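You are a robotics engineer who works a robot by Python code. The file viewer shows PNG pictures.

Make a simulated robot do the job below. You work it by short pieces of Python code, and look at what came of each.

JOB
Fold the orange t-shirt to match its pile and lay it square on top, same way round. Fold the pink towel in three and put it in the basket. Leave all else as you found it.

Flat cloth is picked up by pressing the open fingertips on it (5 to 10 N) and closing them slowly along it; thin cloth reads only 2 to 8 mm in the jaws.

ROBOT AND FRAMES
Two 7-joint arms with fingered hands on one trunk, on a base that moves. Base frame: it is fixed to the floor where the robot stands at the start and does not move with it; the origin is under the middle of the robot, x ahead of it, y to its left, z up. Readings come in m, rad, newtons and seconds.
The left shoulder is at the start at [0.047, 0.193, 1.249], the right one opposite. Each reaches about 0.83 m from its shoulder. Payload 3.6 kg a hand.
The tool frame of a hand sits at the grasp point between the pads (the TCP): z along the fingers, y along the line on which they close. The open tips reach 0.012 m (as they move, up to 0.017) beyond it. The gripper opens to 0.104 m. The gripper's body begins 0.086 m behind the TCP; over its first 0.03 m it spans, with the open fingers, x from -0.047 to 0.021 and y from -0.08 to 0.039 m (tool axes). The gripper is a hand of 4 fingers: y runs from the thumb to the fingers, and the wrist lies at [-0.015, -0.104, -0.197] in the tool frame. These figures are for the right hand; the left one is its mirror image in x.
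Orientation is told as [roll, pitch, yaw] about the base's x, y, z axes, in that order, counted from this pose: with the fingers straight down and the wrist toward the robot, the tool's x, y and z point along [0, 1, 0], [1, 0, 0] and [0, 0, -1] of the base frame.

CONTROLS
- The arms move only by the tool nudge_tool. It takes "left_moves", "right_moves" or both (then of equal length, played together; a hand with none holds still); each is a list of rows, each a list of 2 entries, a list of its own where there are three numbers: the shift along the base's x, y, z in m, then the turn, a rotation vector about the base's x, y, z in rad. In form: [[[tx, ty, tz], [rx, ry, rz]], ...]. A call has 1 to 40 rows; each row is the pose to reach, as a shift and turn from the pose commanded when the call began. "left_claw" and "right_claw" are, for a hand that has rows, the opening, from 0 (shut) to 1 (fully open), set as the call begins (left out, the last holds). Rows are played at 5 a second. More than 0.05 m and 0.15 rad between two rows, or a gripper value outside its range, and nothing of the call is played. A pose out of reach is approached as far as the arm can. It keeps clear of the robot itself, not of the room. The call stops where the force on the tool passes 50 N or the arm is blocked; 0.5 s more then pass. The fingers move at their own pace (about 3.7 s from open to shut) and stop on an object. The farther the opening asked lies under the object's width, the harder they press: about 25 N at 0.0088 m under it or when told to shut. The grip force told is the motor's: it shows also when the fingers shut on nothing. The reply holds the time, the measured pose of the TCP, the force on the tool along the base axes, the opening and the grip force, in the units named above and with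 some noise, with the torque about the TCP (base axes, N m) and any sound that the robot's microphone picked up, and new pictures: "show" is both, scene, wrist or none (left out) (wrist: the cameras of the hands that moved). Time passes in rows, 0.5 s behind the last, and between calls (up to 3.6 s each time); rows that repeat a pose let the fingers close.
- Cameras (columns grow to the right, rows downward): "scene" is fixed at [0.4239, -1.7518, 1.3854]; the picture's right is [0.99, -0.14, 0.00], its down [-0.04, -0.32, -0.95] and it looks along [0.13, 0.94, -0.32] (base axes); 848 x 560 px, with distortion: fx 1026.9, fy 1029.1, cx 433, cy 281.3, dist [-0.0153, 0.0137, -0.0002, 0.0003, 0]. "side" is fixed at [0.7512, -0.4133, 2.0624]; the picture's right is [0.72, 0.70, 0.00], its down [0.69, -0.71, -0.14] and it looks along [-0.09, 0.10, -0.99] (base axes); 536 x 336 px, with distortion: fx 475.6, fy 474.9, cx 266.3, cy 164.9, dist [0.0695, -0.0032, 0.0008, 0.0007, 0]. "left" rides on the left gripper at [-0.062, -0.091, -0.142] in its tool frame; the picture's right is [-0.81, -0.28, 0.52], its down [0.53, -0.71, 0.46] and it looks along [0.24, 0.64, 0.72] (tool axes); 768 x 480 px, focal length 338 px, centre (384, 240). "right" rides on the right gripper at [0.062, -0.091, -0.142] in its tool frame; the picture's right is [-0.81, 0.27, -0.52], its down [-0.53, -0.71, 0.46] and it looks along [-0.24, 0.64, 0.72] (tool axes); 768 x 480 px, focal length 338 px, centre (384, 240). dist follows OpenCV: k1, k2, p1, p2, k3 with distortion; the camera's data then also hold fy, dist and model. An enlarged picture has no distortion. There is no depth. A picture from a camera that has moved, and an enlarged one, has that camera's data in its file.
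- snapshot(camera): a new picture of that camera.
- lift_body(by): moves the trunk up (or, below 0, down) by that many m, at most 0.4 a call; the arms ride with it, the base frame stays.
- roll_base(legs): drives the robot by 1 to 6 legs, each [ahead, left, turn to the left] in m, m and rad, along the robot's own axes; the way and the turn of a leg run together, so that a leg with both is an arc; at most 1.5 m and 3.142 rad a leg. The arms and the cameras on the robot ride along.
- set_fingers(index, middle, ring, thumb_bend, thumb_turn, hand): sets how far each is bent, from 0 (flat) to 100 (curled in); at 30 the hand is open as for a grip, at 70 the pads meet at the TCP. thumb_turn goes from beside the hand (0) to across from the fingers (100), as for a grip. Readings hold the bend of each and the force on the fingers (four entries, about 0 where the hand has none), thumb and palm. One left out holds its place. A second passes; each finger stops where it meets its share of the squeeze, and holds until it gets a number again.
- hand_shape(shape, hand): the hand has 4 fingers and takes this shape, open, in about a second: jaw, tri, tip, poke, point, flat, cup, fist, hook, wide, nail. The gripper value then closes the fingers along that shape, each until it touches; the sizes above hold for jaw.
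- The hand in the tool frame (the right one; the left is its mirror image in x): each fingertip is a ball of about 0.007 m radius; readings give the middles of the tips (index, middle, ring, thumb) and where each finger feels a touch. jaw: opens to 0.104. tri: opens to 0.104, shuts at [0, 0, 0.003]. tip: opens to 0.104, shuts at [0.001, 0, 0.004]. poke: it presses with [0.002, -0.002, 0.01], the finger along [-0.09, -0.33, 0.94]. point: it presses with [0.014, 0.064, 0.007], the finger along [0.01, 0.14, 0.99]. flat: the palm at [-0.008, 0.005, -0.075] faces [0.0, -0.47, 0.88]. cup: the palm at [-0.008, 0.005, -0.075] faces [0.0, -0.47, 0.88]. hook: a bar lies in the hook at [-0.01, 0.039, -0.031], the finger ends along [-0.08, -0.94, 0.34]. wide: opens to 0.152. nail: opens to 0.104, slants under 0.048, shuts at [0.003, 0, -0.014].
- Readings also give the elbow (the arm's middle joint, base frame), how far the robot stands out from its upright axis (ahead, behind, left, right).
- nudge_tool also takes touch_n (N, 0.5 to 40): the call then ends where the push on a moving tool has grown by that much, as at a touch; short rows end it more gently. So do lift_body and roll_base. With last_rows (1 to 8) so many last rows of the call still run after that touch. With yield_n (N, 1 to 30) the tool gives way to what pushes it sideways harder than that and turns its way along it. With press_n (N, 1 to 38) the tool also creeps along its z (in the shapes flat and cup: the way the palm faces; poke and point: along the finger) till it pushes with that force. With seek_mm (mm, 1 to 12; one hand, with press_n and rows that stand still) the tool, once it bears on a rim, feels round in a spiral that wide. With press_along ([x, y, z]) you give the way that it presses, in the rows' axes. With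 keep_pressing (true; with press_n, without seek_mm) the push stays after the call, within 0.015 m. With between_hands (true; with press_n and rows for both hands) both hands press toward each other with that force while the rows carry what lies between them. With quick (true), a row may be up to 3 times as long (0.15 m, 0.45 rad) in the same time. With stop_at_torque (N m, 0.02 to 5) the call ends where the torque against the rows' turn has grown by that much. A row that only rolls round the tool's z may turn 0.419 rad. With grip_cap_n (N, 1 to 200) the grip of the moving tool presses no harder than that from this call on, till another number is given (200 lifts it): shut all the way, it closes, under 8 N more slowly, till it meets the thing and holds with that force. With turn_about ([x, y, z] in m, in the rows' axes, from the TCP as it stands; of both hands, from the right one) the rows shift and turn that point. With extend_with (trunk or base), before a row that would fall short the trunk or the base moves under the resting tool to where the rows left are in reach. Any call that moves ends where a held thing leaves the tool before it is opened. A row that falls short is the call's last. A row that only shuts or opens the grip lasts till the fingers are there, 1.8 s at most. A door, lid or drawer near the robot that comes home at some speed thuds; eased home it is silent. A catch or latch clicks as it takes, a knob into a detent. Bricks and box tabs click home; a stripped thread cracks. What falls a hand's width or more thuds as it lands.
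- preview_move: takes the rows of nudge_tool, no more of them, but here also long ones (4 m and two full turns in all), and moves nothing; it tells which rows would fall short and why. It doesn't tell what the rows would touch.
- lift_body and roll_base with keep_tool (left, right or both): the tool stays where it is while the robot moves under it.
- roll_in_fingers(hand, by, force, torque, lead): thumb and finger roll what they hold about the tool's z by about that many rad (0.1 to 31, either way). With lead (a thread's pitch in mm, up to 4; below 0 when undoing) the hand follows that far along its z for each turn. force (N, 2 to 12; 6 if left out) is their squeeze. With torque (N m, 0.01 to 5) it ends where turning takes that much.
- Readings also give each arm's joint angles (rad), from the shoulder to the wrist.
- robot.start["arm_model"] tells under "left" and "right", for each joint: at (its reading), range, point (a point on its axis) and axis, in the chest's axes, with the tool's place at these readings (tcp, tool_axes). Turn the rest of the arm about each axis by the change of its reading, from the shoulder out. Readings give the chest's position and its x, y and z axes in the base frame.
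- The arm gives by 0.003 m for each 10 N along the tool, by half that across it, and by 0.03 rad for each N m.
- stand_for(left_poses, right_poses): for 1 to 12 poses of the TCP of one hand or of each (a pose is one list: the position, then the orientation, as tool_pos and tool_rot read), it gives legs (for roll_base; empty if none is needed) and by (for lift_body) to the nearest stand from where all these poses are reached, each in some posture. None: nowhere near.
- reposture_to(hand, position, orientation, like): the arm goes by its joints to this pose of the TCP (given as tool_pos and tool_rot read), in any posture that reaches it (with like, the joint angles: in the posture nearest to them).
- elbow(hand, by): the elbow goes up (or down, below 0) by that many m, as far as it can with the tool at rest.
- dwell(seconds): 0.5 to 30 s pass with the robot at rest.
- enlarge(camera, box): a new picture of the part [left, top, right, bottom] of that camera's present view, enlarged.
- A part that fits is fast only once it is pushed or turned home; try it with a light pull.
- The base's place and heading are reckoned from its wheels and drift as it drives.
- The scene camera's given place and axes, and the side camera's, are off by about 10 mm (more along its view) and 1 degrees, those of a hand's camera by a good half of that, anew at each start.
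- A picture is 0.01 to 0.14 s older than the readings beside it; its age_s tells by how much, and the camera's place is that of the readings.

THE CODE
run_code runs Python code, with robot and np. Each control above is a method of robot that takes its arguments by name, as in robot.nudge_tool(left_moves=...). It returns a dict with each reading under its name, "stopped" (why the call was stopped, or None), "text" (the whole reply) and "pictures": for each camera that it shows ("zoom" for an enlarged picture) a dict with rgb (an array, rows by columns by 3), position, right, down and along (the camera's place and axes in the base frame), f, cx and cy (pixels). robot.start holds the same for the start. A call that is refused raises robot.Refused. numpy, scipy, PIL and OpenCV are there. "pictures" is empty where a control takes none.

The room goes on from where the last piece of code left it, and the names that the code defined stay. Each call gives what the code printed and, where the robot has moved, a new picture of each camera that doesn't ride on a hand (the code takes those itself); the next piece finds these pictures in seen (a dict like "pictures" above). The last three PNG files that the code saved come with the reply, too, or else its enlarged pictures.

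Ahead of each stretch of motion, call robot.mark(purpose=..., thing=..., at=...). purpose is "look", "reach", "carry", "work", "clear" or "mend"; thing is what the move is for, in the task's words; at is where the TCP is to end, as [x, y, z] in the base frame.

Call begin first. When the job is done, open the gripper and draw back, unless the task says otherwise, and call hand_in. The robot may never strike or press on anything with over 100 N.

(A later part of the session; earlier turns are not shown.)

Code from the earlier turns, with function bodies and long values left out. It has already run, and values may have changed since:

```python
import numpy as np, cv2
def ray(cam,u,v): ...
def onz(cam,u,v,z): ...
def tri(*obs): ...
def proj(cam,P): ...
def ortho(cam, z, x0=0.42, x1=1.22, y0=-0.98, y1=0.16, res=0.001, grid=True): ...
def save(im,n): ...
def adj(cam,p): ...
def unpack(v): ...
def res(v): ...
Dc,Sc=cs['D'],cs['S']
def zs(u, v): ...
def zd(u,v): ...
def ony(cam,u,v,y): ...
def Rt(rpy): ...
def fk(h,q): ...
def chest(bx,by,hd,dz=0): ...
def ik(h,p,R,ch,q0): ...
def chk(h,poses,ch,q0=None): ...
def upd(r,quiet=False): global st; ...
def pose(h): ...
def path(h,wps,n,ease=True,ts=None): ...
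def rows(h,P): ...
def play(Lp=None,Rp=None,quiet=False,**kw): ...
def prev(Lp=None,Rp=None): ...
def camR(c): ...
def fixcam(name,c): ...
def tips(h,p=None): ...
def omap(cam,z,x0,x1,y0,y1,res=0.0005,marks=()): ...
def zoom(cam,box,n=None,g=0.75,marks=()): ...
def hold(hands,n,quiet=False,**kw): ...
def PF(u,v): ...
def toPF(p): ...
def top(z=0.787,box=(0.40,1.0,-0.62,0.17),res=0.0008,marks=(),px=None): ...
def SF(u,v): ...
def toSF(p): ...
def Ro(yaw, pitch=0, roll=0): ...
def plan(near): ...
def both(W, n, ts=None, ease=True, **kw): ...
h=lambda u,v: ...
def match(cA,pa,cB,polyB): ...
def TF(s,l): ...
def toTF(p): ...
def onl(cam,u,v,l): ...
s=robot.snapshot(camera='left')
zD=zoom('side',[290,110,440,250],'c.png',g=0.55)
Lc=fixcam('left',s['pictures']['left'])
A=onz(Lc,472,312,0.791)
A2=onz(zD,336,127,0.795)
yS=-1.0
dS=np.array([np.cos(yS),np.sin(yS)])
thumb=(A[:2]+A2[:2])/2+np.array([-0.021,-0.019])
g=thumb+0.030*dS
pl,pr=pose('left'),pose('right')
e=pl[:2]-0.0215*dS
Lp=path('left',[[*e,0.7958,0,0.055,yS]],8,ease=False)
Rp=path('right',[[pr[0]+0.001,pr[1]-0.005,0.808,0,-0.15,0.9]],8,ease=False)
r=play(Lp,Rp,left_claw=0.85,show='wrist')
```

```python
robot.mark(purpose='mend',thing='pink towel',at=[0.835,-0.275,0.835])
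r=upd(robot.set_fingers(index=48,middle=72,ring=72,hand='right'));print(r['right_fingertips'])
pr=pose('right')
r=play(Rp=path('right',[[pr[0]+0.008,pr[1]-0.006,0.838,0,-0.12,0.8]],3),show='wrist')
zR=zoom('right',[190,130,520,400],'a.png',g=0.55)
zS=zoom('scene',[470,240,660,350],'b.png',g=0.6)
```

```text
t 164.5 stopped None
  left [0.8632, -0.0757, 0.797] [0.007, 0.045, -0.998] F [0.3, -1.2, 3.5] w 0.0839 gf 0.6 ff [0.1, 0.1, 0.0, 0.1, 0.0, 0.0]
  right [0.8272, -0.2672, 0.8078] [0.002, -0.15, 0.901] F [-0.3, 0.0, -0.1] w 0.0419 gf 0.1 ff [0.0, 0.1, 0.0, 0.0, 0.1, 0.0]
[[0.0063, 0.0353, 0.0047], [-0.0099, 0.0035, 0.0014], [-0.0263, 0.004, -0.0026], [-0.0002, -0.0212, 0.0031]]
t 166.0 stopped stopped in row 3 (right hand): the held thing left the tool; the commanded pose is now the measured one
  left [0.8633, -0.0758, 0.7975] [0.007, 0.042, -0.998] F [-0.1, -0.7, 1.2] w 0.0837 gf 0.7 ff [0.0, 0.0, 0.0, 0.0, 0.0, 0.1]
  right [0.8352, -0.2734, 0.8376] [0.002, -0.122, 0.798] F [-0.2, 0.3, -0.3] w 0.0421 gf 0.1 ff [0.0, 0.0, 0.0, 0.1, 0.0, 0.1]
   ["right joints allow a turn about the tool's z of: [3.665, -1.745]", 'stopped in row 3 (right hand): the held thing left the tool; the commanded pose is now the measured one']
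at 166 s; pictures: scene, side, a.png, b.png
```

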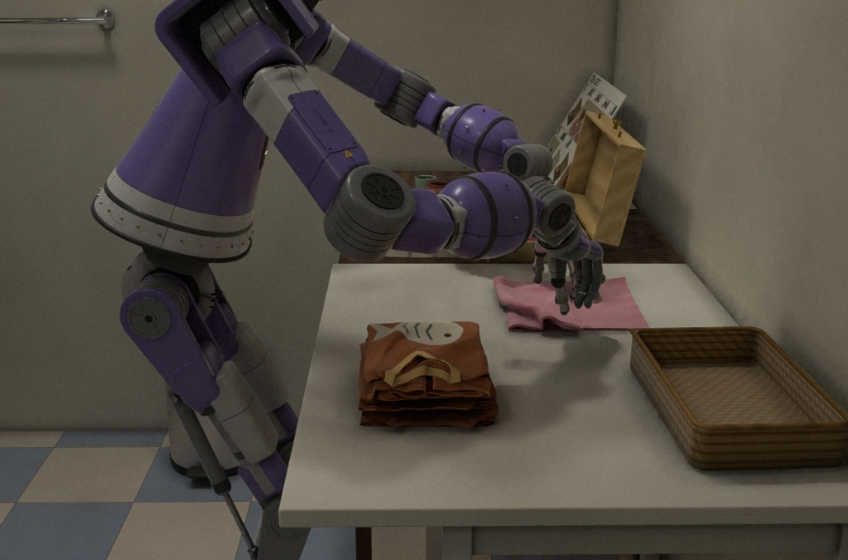

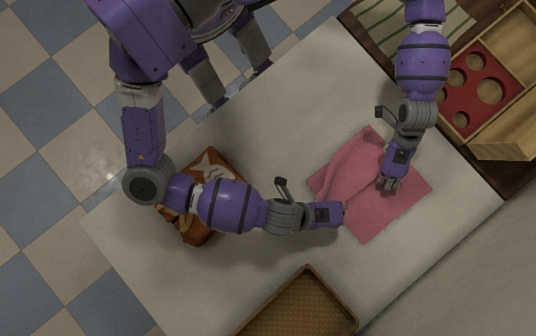

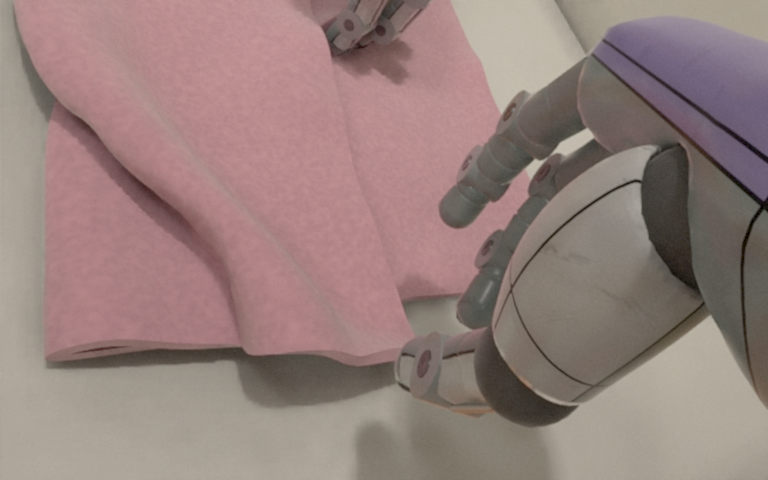

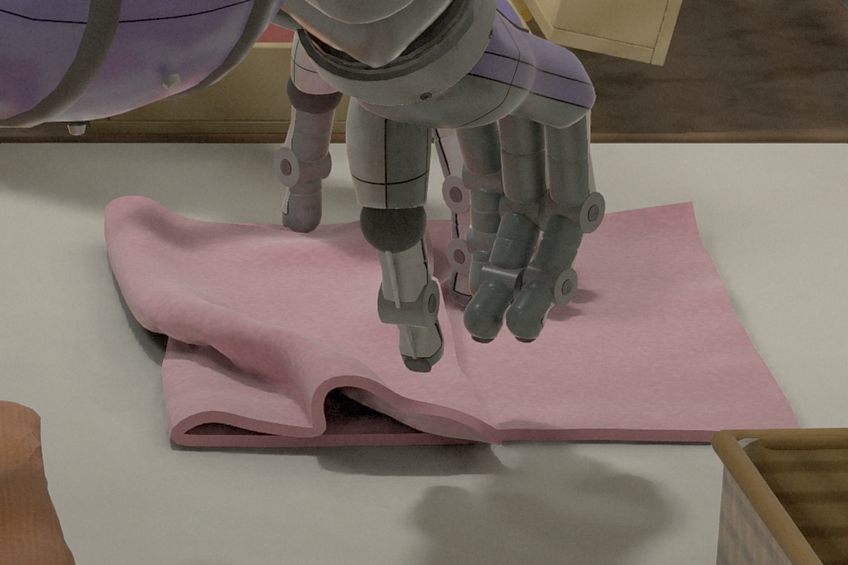

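```python
robot.mark(purpose='mend',thing='pink towel',at=[0.713,-0.227,0.818])
off=np.array([-0.0475,-0.006])
W=[(0.852,-0.245,0.848,0.12,0.55),(0.842,-0.231,0.835,0.25,0.35),(0.834,-0.228,0.817,0.25,0.35),(0.797,-0.223,0.817,0.25,0.35),(0.760,-0.220,0.818,0.25,0.35)]
Rp=path('right',[[x+off[0],y+off[1],z,0,p,yw] for x,y,z,p,yw in W],16,ts=[0,3.5,6.5,9,12.5,16],ease=False)
prev(Rp=Rp)
r=play(Rp=Rp,right_claw=0.8,show='wrist')
save(r['pictures']['right']['rgb'],'a.png')
zS=zoom('scene',[470,240,660,350],'b.png',g=0.6)
save(top(0.795,box=(0.6,1.1,-0.38,0.12),res=0.0006),'c.png')
```

```text
every row is in reach
right fingertips at the last pose, as now bent (base frame): [[0.741, -0.209, 0.805], [0.719, -0.235, 0.816], [0.725, -0.25, 0.82], [0.693, -0.233, 0.82]]
t 169.7 stopped None
  left [0.8633, -0.0759, 0.7975] [0.007, 0.042, -0.998] F [0.2, -0.6, 1.4] w 0.0835 gf 0.0 ff [0.0, 0.0, 0.0, 0.0, 0.1, 0.1]
  right [0.7119, -0.2262, 0.8176] [-0.004, 0.25, 0.349] F [0.1, 0.4, -0.2] w 0.0851 gf 0.1 ff [0.0, 0.0, 0.0, 0.1, 0.0, 0.0]
   ["right joints allow a turn about the tool's z of: [1.047, -3.316]"]
at 170 s; pictures: scene, side, a.png, b.png, c.png
```

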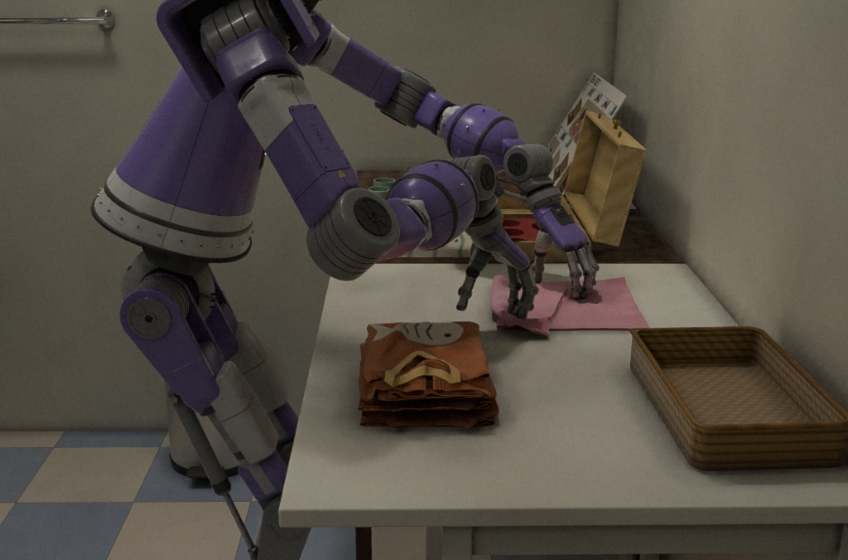

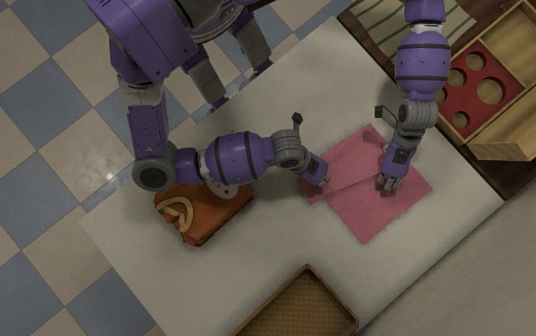

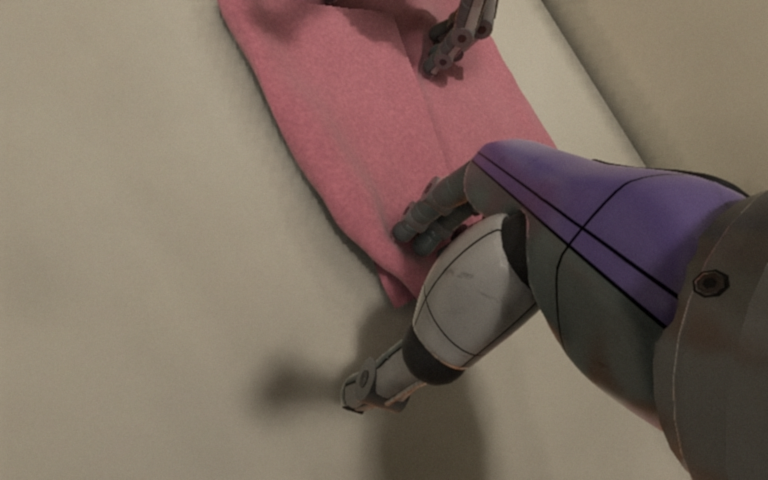

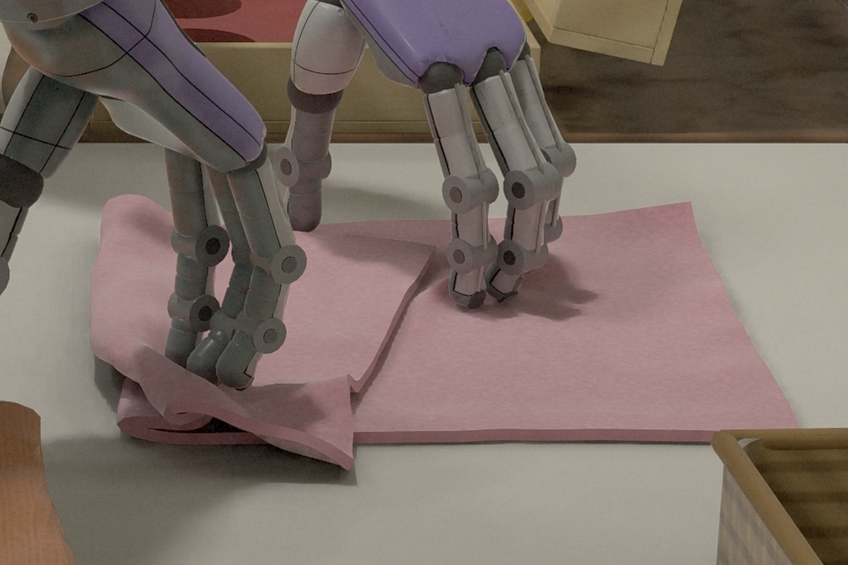

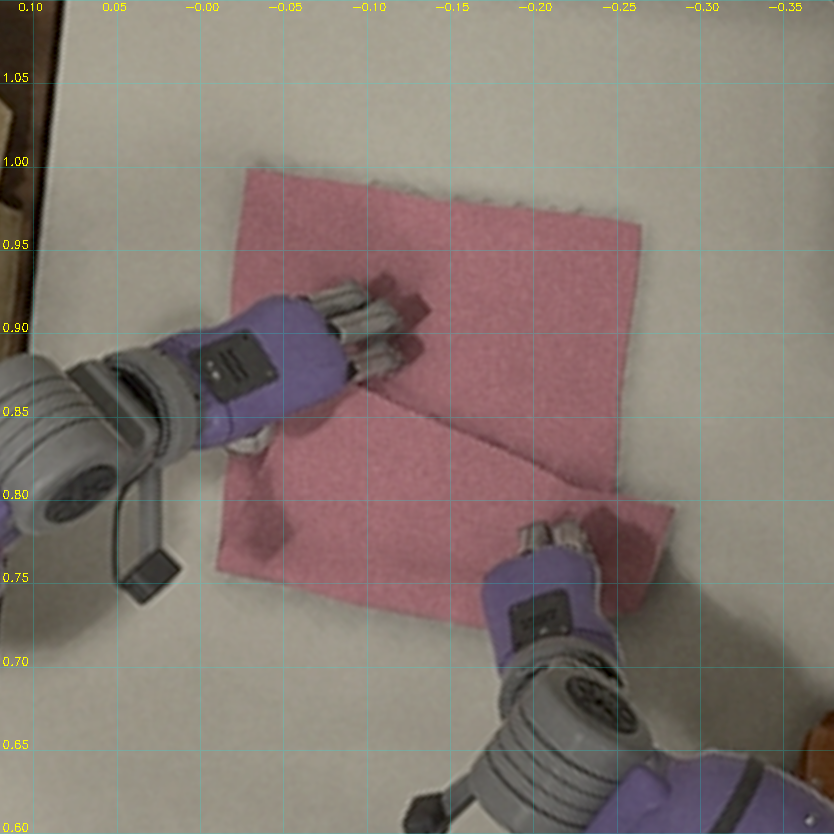

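```python
Cc,Dd=np.array([0.966,-0.264]),np.array([0.999,-0.029]);F=(Cc+Dd)/2;bT=(Dd-Cc)/np.linalg.norm(Dd-Cc);aT=np.array([-bT[1],bT[0]]);tT=np.arctan2(-aT[1],-aT[0]);print(tT)
gL,gR=TF(0.031,0.092),TF(0.031,-0.092)
robot.mark(purpose='mend',thing='pink towel',at=[*gR,0.795])
pl,pr=pose('left'),pose('right')
Lp=path('left',[[pl[0]+0.003,pl[1],0.828,0,0.04,-0.95],[0.92,-0.06,0.85,0,0,-0.5],[*gL,0.83,0,0,tT]],14,ts=[0,3,8.5,14],ease=False)
Rp=path('right',[[pr[0]+0.004,pr[1],0.85,0,0.22,0.33],[0.83,-0.235,0.865,0,0.08,0.05],[*gR,0.83,0,0,tT]],14,ts=[0,3,8.5,14],ease=False)
prev(Lp,Rp)
r=play(Lp,Rp,left_claw=0.33,right_claw=0.33,show='wrist');P13=r['pictures']
save(np.hstack([omap(fixcam(h,P13[h]),0.787,0.8,1.06,-0.30,0.02,marks=np.vstack([tips('left'),tips('right')])) for h in('left','right')]),'a.png')
zS=zoom('scene',[470,240,660,350],'b.png',g=0.6)
```

```text
-0.1395132688929495
every row is in reach
left fingertips at the last pose, as now bent (base frame): [[1.01, -0.063, 0.825], [1.015, -0.047, 0.825], [1.011, -0.029, 0.829], [0.918, -0.044, 0.826]]
right fingertips at the last pose, as now bent (base frame): [[0.989, -0.234, 0.826], [0.987, -0.251, 0.826], [0.984, -0.266, 0.83], [0.89, -0.226, 0.827]]
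t 173.0 stopped None
  left [0.9651, -0.051, 0.8295] [0.0, 0.003, -0.143] F [-0.2, 0.5, 0.1] w 0.0357 gf 0.0 ff [0.1, 0.0, 0.1, 0.0, 0.0, 0.0]
  right [0.9395, -0.2331, 0.8301] [0.0, 0.007, -0.136] F [0.1, -0.1, 0.1] w 0.0331 gf 0.1 ff [0.0, 0.0, 0.1, 0.0, 0.0, 0.1]
   ["left joints allow a turn about the tool's z of: [1.047, -1.222]", "right joints allow a turn about the tool's z of: [0.873, -1.222]"]
at 173 s; pictures: scene, side, a.png, b.png
```

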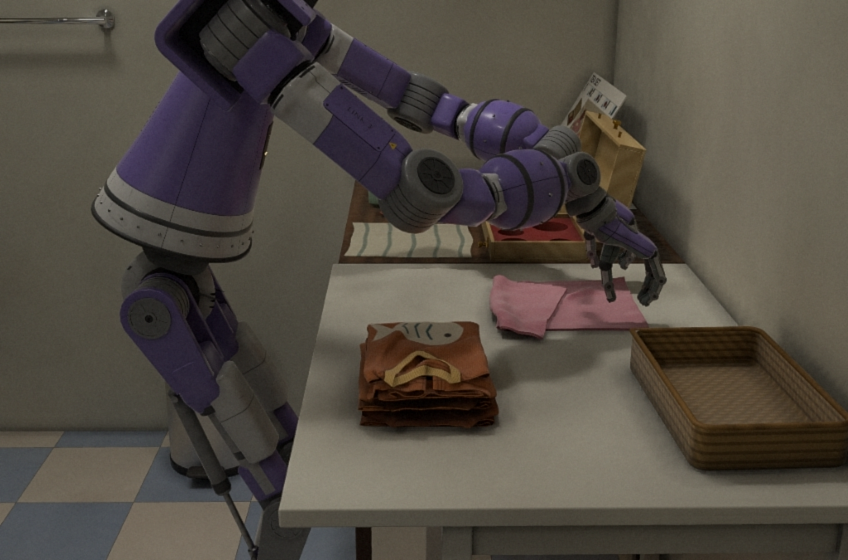

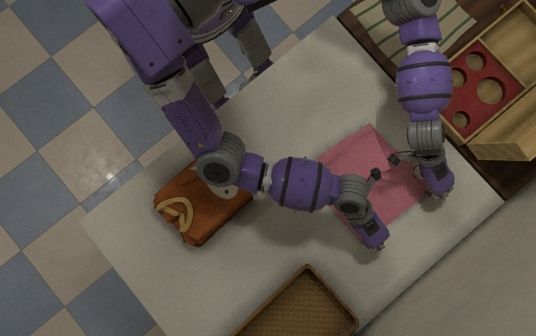

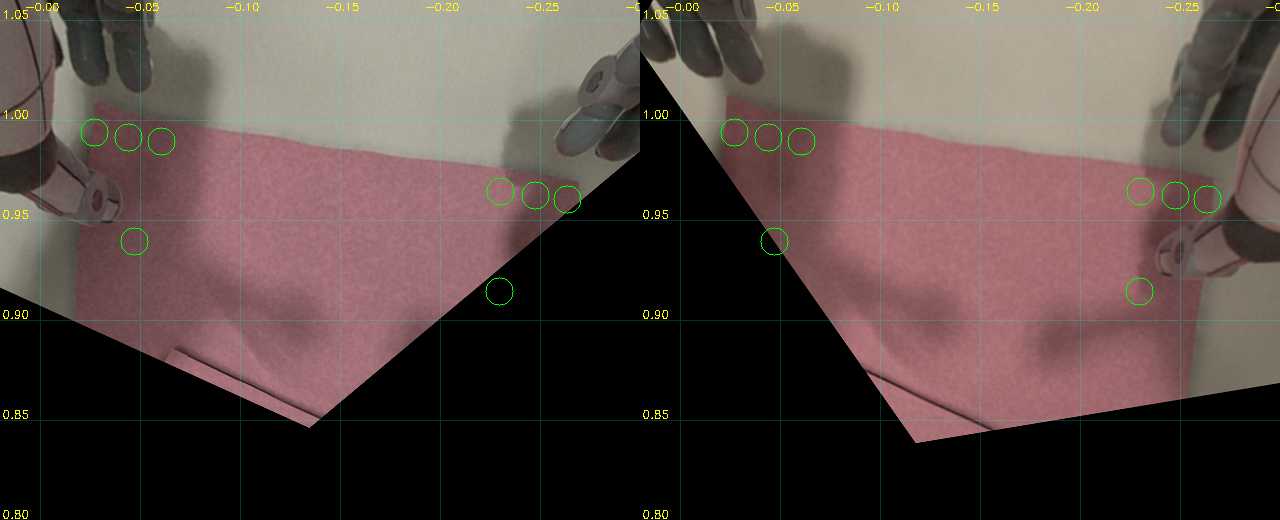

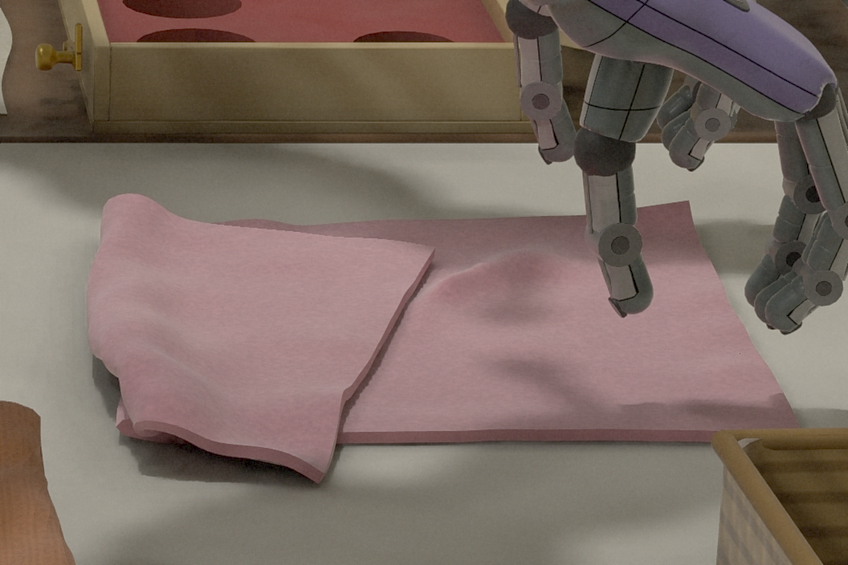

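```python
gL,gR=TF(0.027,0.092),TF(0.027,-0.092)
r=play(path('left',[[*gL,0.798,0,0,tT]],3),path('right',[[*gR,0.798,0,0,tT]],3),quiet=True)
r=hold(['left','right'],4,press_n=6.5)
if min(r['left_contact_force'][2],r['right_contact_force'][2])<4.5: r=hold(['left','right'],3,press_n=6.5)
r=hold(['left','right'],6,press_n=6.5,left_claw=0,right_claw=0,grip_cap_n=12)
print(r['left_fingertips'],r['right_fingertips'])
robot.mark(purpose='work',thing='pink towel',at=[*TF(0.0,-0.092),1.16])
Lp=path('left',[[*TF(0.027,0.093),0.88,0,-0.08,tT]],5);Rp=path('right',[[*TF(0.027,-0.093),0.88,0,-0.08,tT]],5)
r=play(Lp,Rp,show='wrist')
save(np.vstack([r['pictures']['left']['rgb'],r['pictures']['right']['rgb']]),'a.png')
zS=zoom('scene',[470,210,690,350],'b.png',g=0.6)
```

```text
t 175.3 stopped None
  left [0.9687, -0.0516, 0.7944] [0.0, -0.005, -0.134] F [-0.4, 1.4, 8.4] w 0.0343 gf 0.1 ff [0.0, 0.0, 0.0, 0.0, 0.0, 0.0]
  right [0.9431, -0.2325, 0.7946] [0.002, -0.007, -0.136] F [-0.1, 0.1, 7.0] w 0.0329 gf 0.1 ff [0.1, 0.0, 0.0, 0.1, 0.1, 0.0]
   ["left joints allow a turn about the tool's z of: [0.349, -1.047]", "right joints allow a turn about the tool's z of: [0.698, -0.873]"]
t 178.4 stopped None
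  left [0.969, -0.0518, 0.796] [0.0, -0.005, -0.134] F [1.4, 0.6, 6.2] w 0.0 gf 12.3 ff [0.0, 0.1, 0.0, 0.0, 0.0, 0.0]
  right [0.9435, -0.2328, 0.7953] [0.002, -0.007, -0.136] F [-1.4, 0.4, 6.3] w 0.0 gf 12.0 ff [0.0, 0.1, 0.0, 0.1, 0.0, 0.0]
   ["left joints allow a turn about the tool's z of: [0.349, -1.047]", "right joints allow a turn about the tool's z of: [0.698, -0.873]"]
[[-0.0067, 0.0028, 0.0038], [0.0111, 0.0039, 0.0044], [0.028, 0.0, 0.0005], [0.0015, -0.0134, 0.0045]] [[0.0064, 0.0029, 0.0046], [-0.0107, 0.0046, 0.0037], [-0.0272, -0.0004, 0.0001], [0.0008, -0.0121, 0.0044]]
t 179.9 stopped None
  left [0.9679, -0.0501, 0.8764] [0.003, -0.071, -0.141] F [-0.3, -0.4, -0.4] w 0.0 gf 12.1 ff [0.1, 0.0, 0.0, 0.1, 0.0, 0.0]
  right [0.9425, -0.2357, 0.8764] [0.004, -0.075, -0.145] F [-0.2, 0.4, -0.5] w 0.0 gf 12.0 ff [0.1, 0.0, 0.0, 0.1, 0.0, 0.1]
   ["left joints allow a turn about the tool's z of: [1.222, -1.396]", "right joints allow a turn about the tool's z of: [1.222, -1.396]"]
at 181 s; pictures: scene, side, a.png, b.png
```

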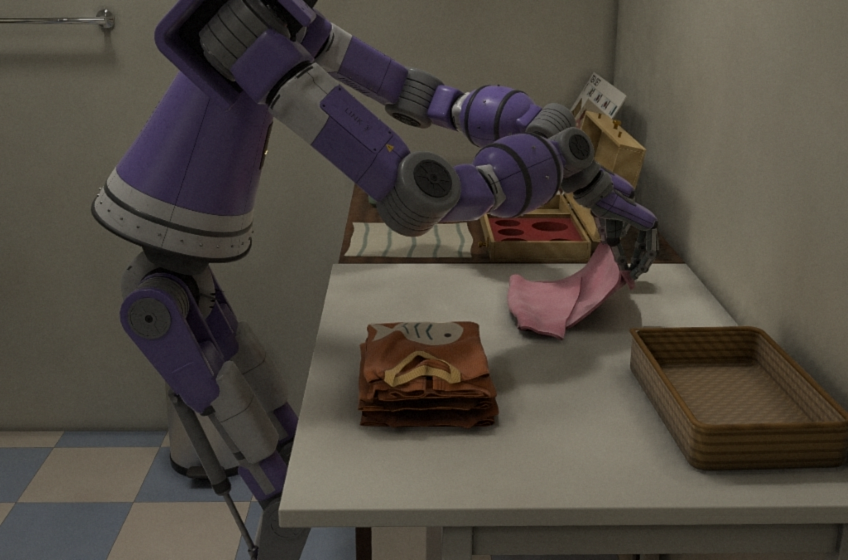

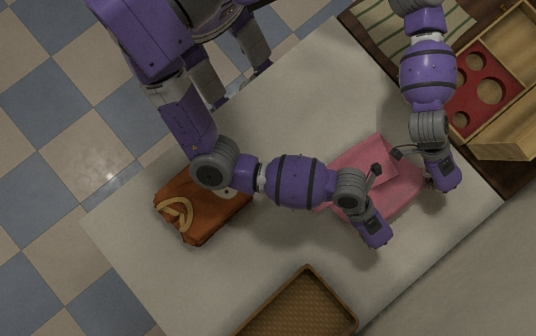

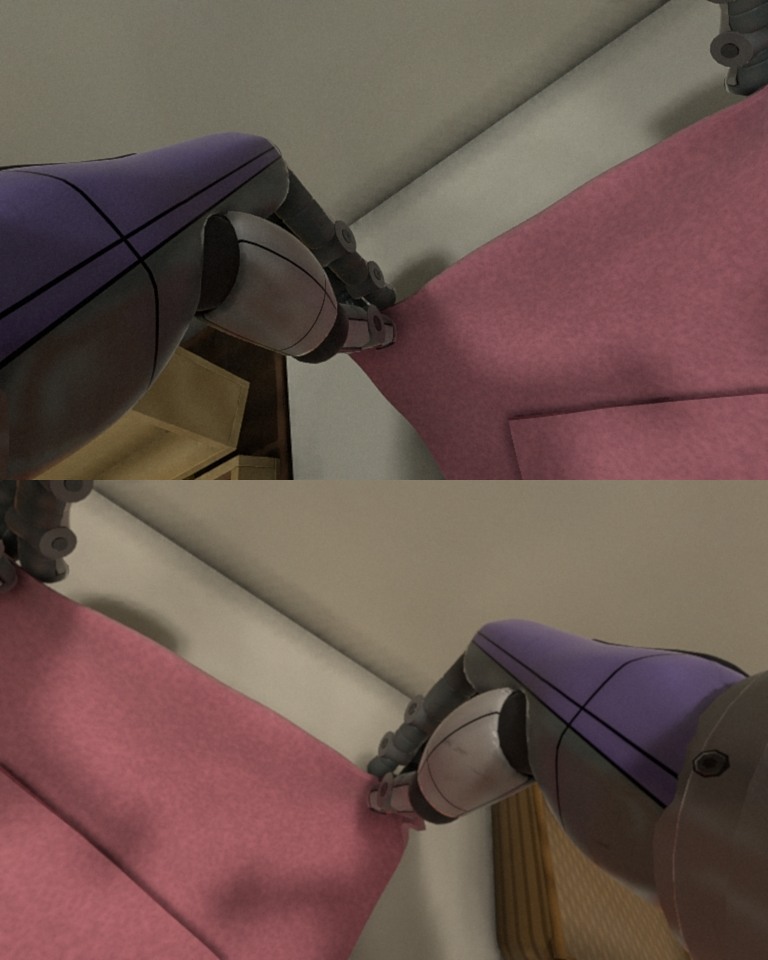

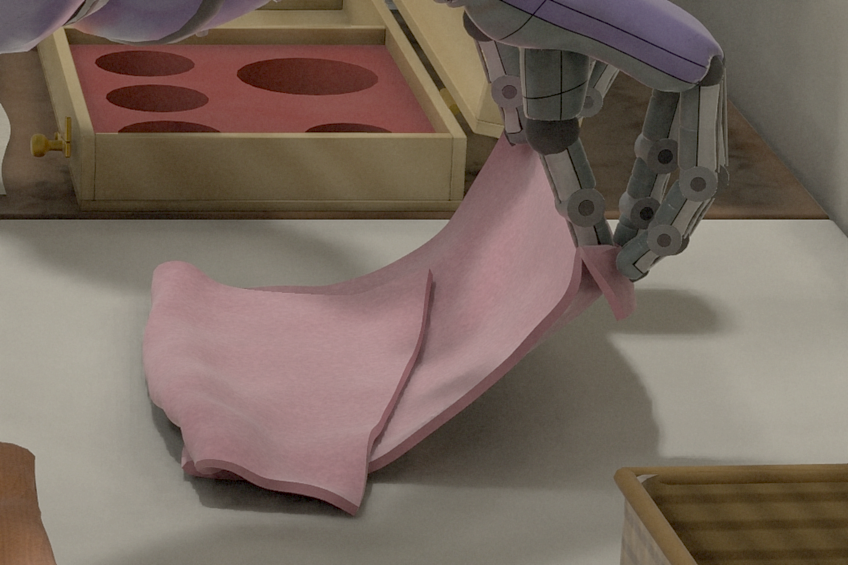

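```python
Lp=path('left',[[*TF(0.0,0.093),1.15,0,-0.4,tT]],12);Rp=path('right',[[*TF(0.0,-0.093),1.15,0,-0.4,tT]],12)
prev(Lp,Rp)
r=play(Lp,Rp,show='wrist');P14=r['pictures']
save(np.vstack([r['pictures']['left']['rgb'],r['pictures']['right']['rgb']]),'a.png')
zS=zoom('scene',[500,50,780,350],'b.png',g=0.6)
```

```text
every row is in reach
left fingertips at the last pose, as now bent (base frame): [[0.998, -0.062, 1.147], [1.003, -0.044, 1.146], [0.999, -0.027, 1.149], [0.985, -0.053, 1.141]]
right fingertips at the last pose, as now bent (base frame): [[0.976, -0.232, 1.147], [0.973, -0.25, 1.147], [0.966, -0.265, 1.15], [0.961, -0.237, 1.142]]
t 187.4 stopped None
  left [0.9947, -0.0543, 1.1491] [0.002, -0.405, -0.14] F [-0.2, 0.0, -0.4] w 0.0 gf 11.9 ff [0.1, 0.0, 0.1, 0.0, 0.0, 0.1]
  right [0.9694, -0.2386, 1.1498] [0.0, -0.401, -0.141] F [0.1, 0.2, -0.6] w 0.0 gf 11.8 ff [0.0, 0.1, 0.0, 0.0, 0.0, 0.0]
   ["left joints allow a turn about the tool's z of: [1.92, -2.094]", "right joints allow a turn about the tool's z of: [1.222, -2.094]"]
at 188 s; pictures: scene, side, a.png, b.png
```

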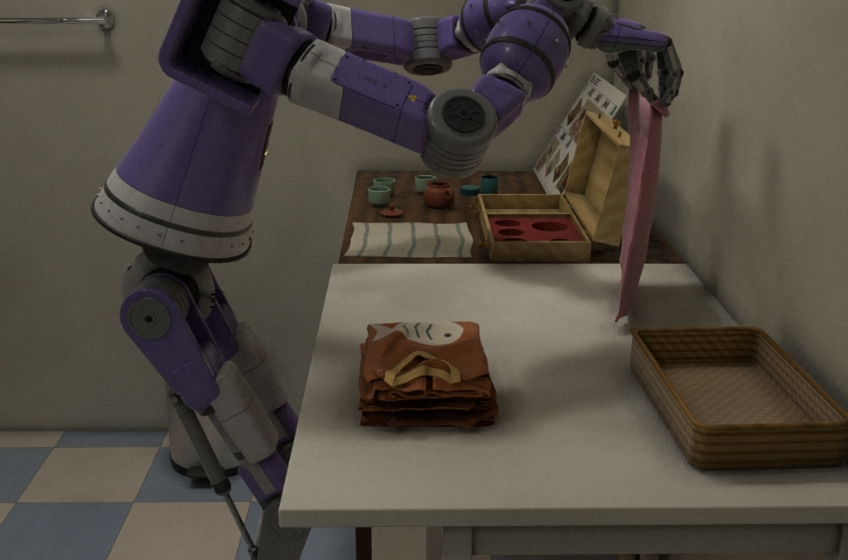

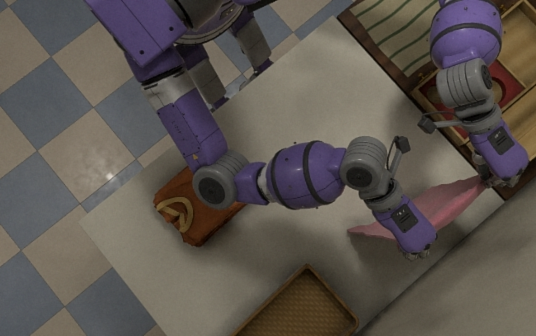

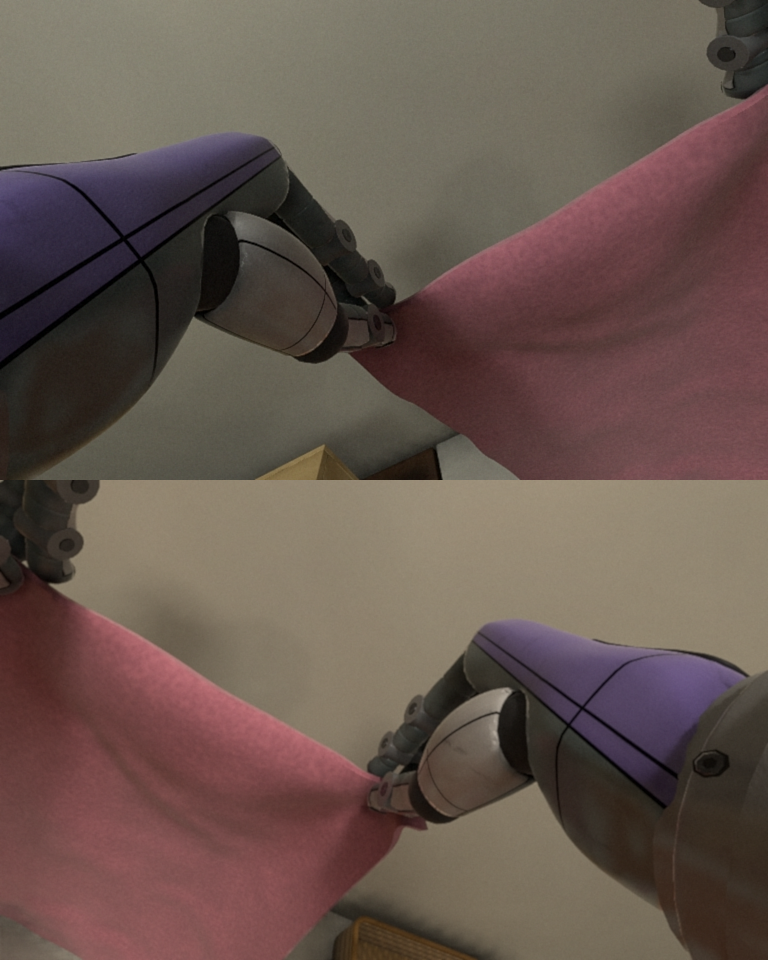

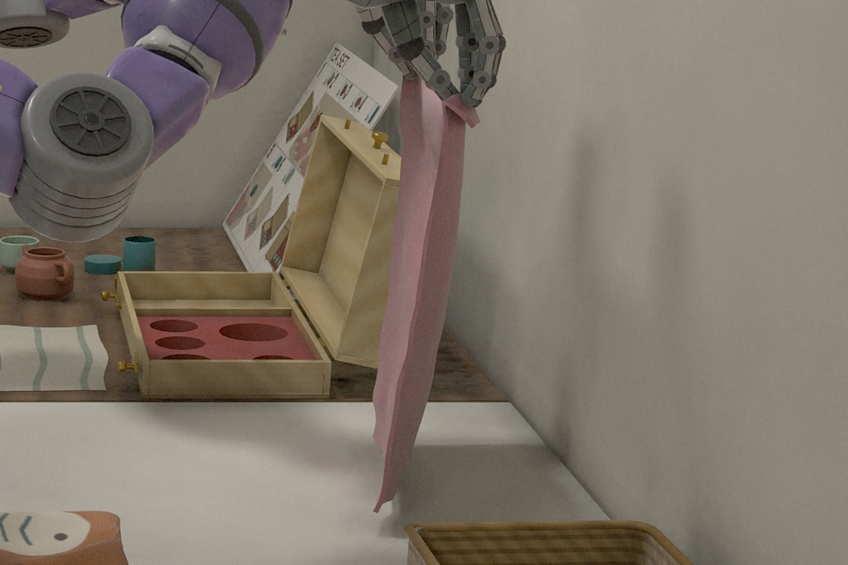

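```python
print(tri((zS,375,511),(Dc,347,230)))
W=[(0.02,1.125,-0.4),(0.07,1.093,-0.38),(0.13,1.045,-0.33),(0.21,0.972,-0.25),(0.29,0.905,-0.15)]
Lp=path('left',[[*TF(s_,0.093),z,0,p,tT] for s_,z,p in W],22);Rp=path('right',[[*TF(s_,-0.093),z,0,p,tT] for s_,z,p in W],22)
robot.mark(purpose='work',thing='pink towel',at=Rp[-1][:3].tolist())
prev(Lp,Rp)
r=play(Lp,Rp,show='wrist');P15=r['pictures'];print(r['right_elbow'])
save(np.vstack([r['pictures']['left']['rgb'],r['pictures']['right']['rgb']]),'a.png')
zS=zoom('scene',[420,200,660,360],'b.png',g=0.6)
save(top(0.79,box=(0.6,1.1,-0.38,0.12),res=0.0006),'c.png')
```

```text
(array([ 0.9077, -0.2659,  0.8068]), [0.0004, 0.0004])
every row is in reach
left fingertips at the last pose, as now bent (base frame): [[0.711, -0.022, 0.902], [0.715, -0.004, 0.9], [0.713, 0.013, 0.905], [0.698, -0.013, 0.9]]
right fingertips at the last pose, as now bent (base frame): [[0.688, -0.192, 0.9], [0.685, -0.21, 0.9], [0.679, -0.225, 0.905], [0.673, -0.197, 0.899]]
t 193.2 stopped None
  left [0.7082, -0.0139, 0.9058] [-0.003, -0.152, -0.14] F [-0.5, -0.2, -0.1] w 0.0 gf 11.9 ff [0.0, 0.0, 0.0, 0.0, 0.1, 0.0]
  right [0.6827, -0.1985, 0.9046] [0.0, -0.155, -0.138] F [0.1, 0.1, -0.1] w 0.0 gf 11.7 ff [0.0, 0.0, 0.0, 0.0, 0.1, 0.0]
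   ["left joints allow a turn about the tool's z of: [5.236, -0.698]", "right joints allow a turn about the tool's z of: [0.873, -5.411]"]
[0.455, -0.452, 0.988]
at 193 s; pictures: scene, side, a.png, b.png, c.png
```

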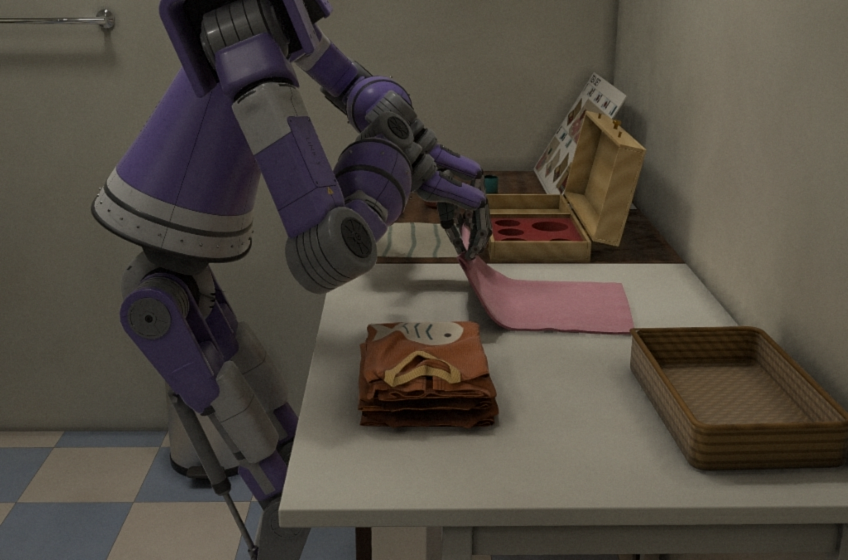

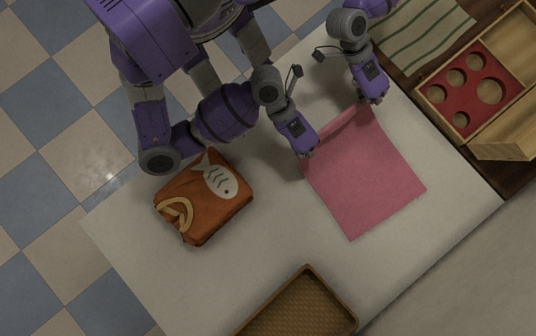

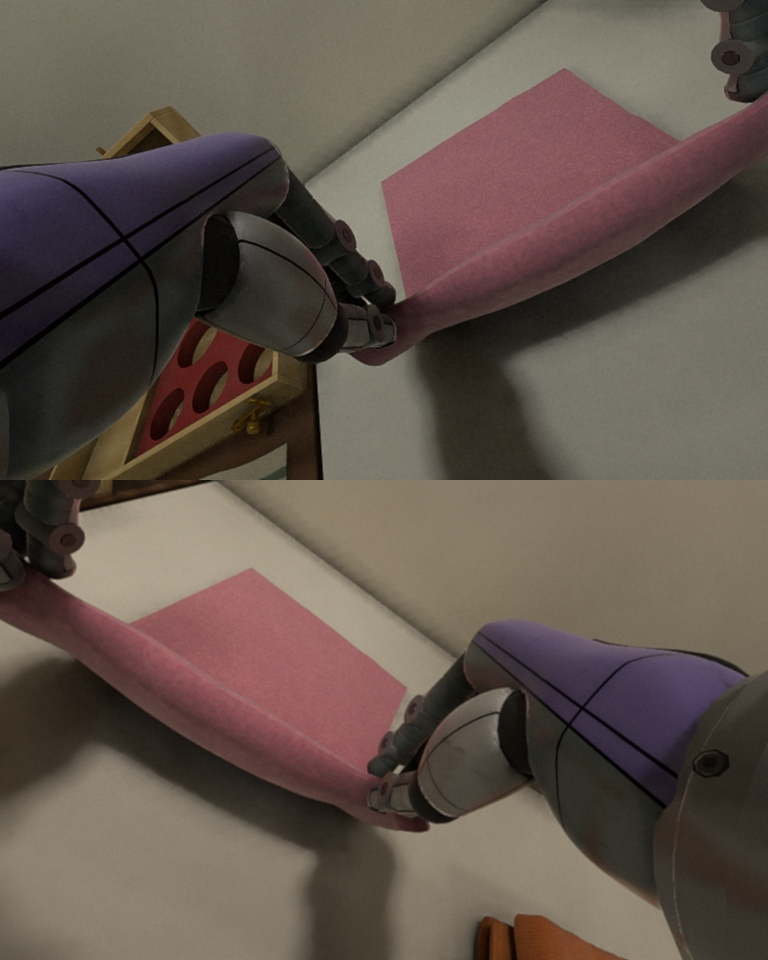

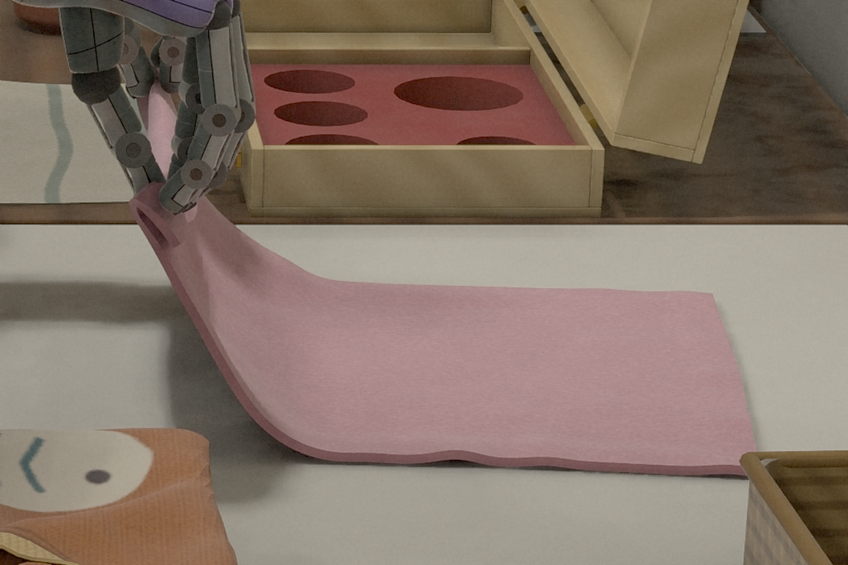

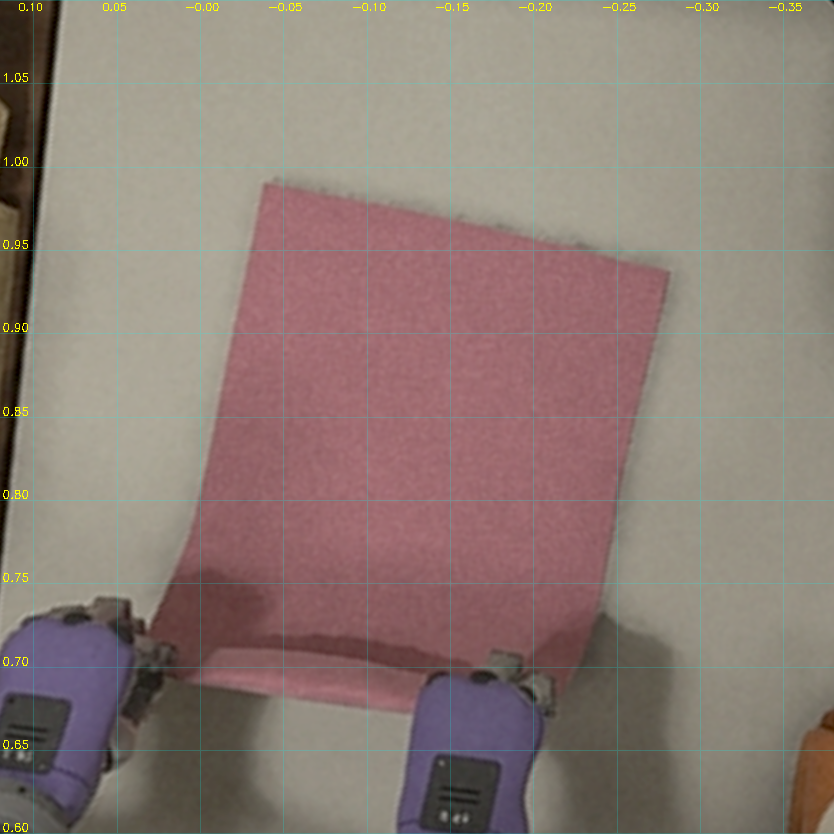

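```python
Bb,Aa=np.array([0.937,-0.281]),np.array([0.990,-0.038]);F=(Aa+Bb)/2;tT=-0.20;aT=-np.array([np.cos(tT),np.sin(tT)]);bT=np.array([-np.sin(tT),np.cos(tT)])
print(toTF(Aa),toTF(Bb),toTF(pose('left')),toTF(pose('right')))
E=[np.r_[Bb,0.788]]+[onl(zS,u,v,l) for u,v,l in[(600,467,-0.124),(460,456,-0.124),(380,459,-0.124),(320,454,-0.124),(270,428,-0.124),(230,378,-0.124),(180,285,-0.123),(135,208,-0.12)]]
print(np.array(E),np.sum(np.linalg.norm(np.diff(E,axis=0),axis=1)))
Lc,Rc=fixcam('left',P15['left']),fixcam('right',P15['right'])
print('A',onz(Lc,382,183,0.787),onz(Rc,252,88,0.787),'B',onz(Lc,565,68,0.787),onz(Rc,406,208,0.787))
zS2=zoom('scene',[445,235,505,285],'a.png',g=0.55)
```

```text
[-0.0018  0.1243] [ 0.0018 -0.1243] [0.2791 0.092 ] [ 0.2675 -0.094 ]
[[ 0.937  -0.281   0.788 ]
 [ 0.8678 -0.2666  0.79  ]
 [ 0.8059 -0.2541  0.7934]
 [ 0.7706 -0.2469  0.7908]
 [ 0.744  -0.2415  0.7924]
 [ 0.7215 -0.237   0.8043]
 [ 0.7032 -0.2333  0.8279]
 [ 0.6806 -0.2276  0.8712]
 [ 0.6608 -0.2206  0.9059]] 0.3429780095421636
A [ 0.9911 -0.0426  0.787 ] [ 0.9998 -0.0407  0.787 ] B [ 0.937  -0.2869  0.787 ] [ 0.942  -0.2836  0.787 ]
at 193 s; pictures: a.png
```

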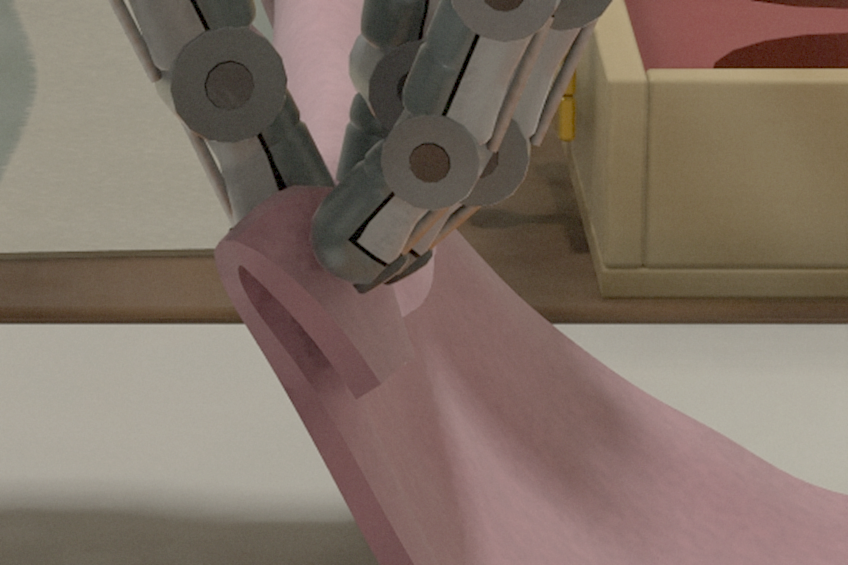

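```python
W=[(0.243,0.893,-0.05),(0.208,0.866,0.08),(0.181,0.836,0.2),(0.168,0.809,0.25)]
Lp=path('left',[[*TF(s_,0.092),z,0,p,tT] for s_,z,p in W],12);Rp=path('right',[[*TF(s_,-0.094),z,0,p,tT] for s_,z,p in W],12)
robot.mark(purpose='work',thing='pink towel',at=Rp[-1][:3].tolist())
prev(Lp,Rp)
r=play(Lp,Rp,show='wrist');print(r['right_elbow'])
save(np.vstack([r['pictures']['left']['rgb'],r['pictures']['right']['rgb']]),'a.png')
zS=zoom('scene',[450,230,660,350],'b.png',g=0.6)
save(top(0.795,box=(0.6,1.1,-0.38,0.12),res=0.0006),'c.png')
```

```text
every row is in reach
left fingertips at the last pose, as now bent (base frame): [[0.818, -0.044, 0.804], [0.822, -0.026, 0.802], [0.823, -0.009, 0.809], [0.805, -0.034, 0.808]]
right fingertips at the last pose, as now bent (base frame): [[0.784, -0.212, 0.804], [0.78, -0.229, 0.804], [0.774, -0.244, 0.809], [0.769, -0.216, 0.808]]
t 196.1 stopped None
  left [0.8174, -0.037, 0.8096] [-0.005, 0.25, -0.201] F [-0.2, -0.2, 0.8] w 0.0 gf 11.9 ff [0.0, 0.1, 0.0, 0.1, 0.0, 0.0]
  right [0.7797, -0.2178, 0.8102] [-0.005, 0.255, -0.201] F [-0.2, 0.4, 1.2] w 0.0 gf 12.4 ff [0.0, 0.0, 0.0, 0.1, 0.0, 0.0]
   ["left joints allow a turn about the tool's z of: [1.745, -2.094]", "right joints allow a turn about the tool's z of: [1.222, -2.269]"]
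[0.511, -0.412, 0.999]
at 196 s; pictures: scene, side, a.png, b.png, c.png
```

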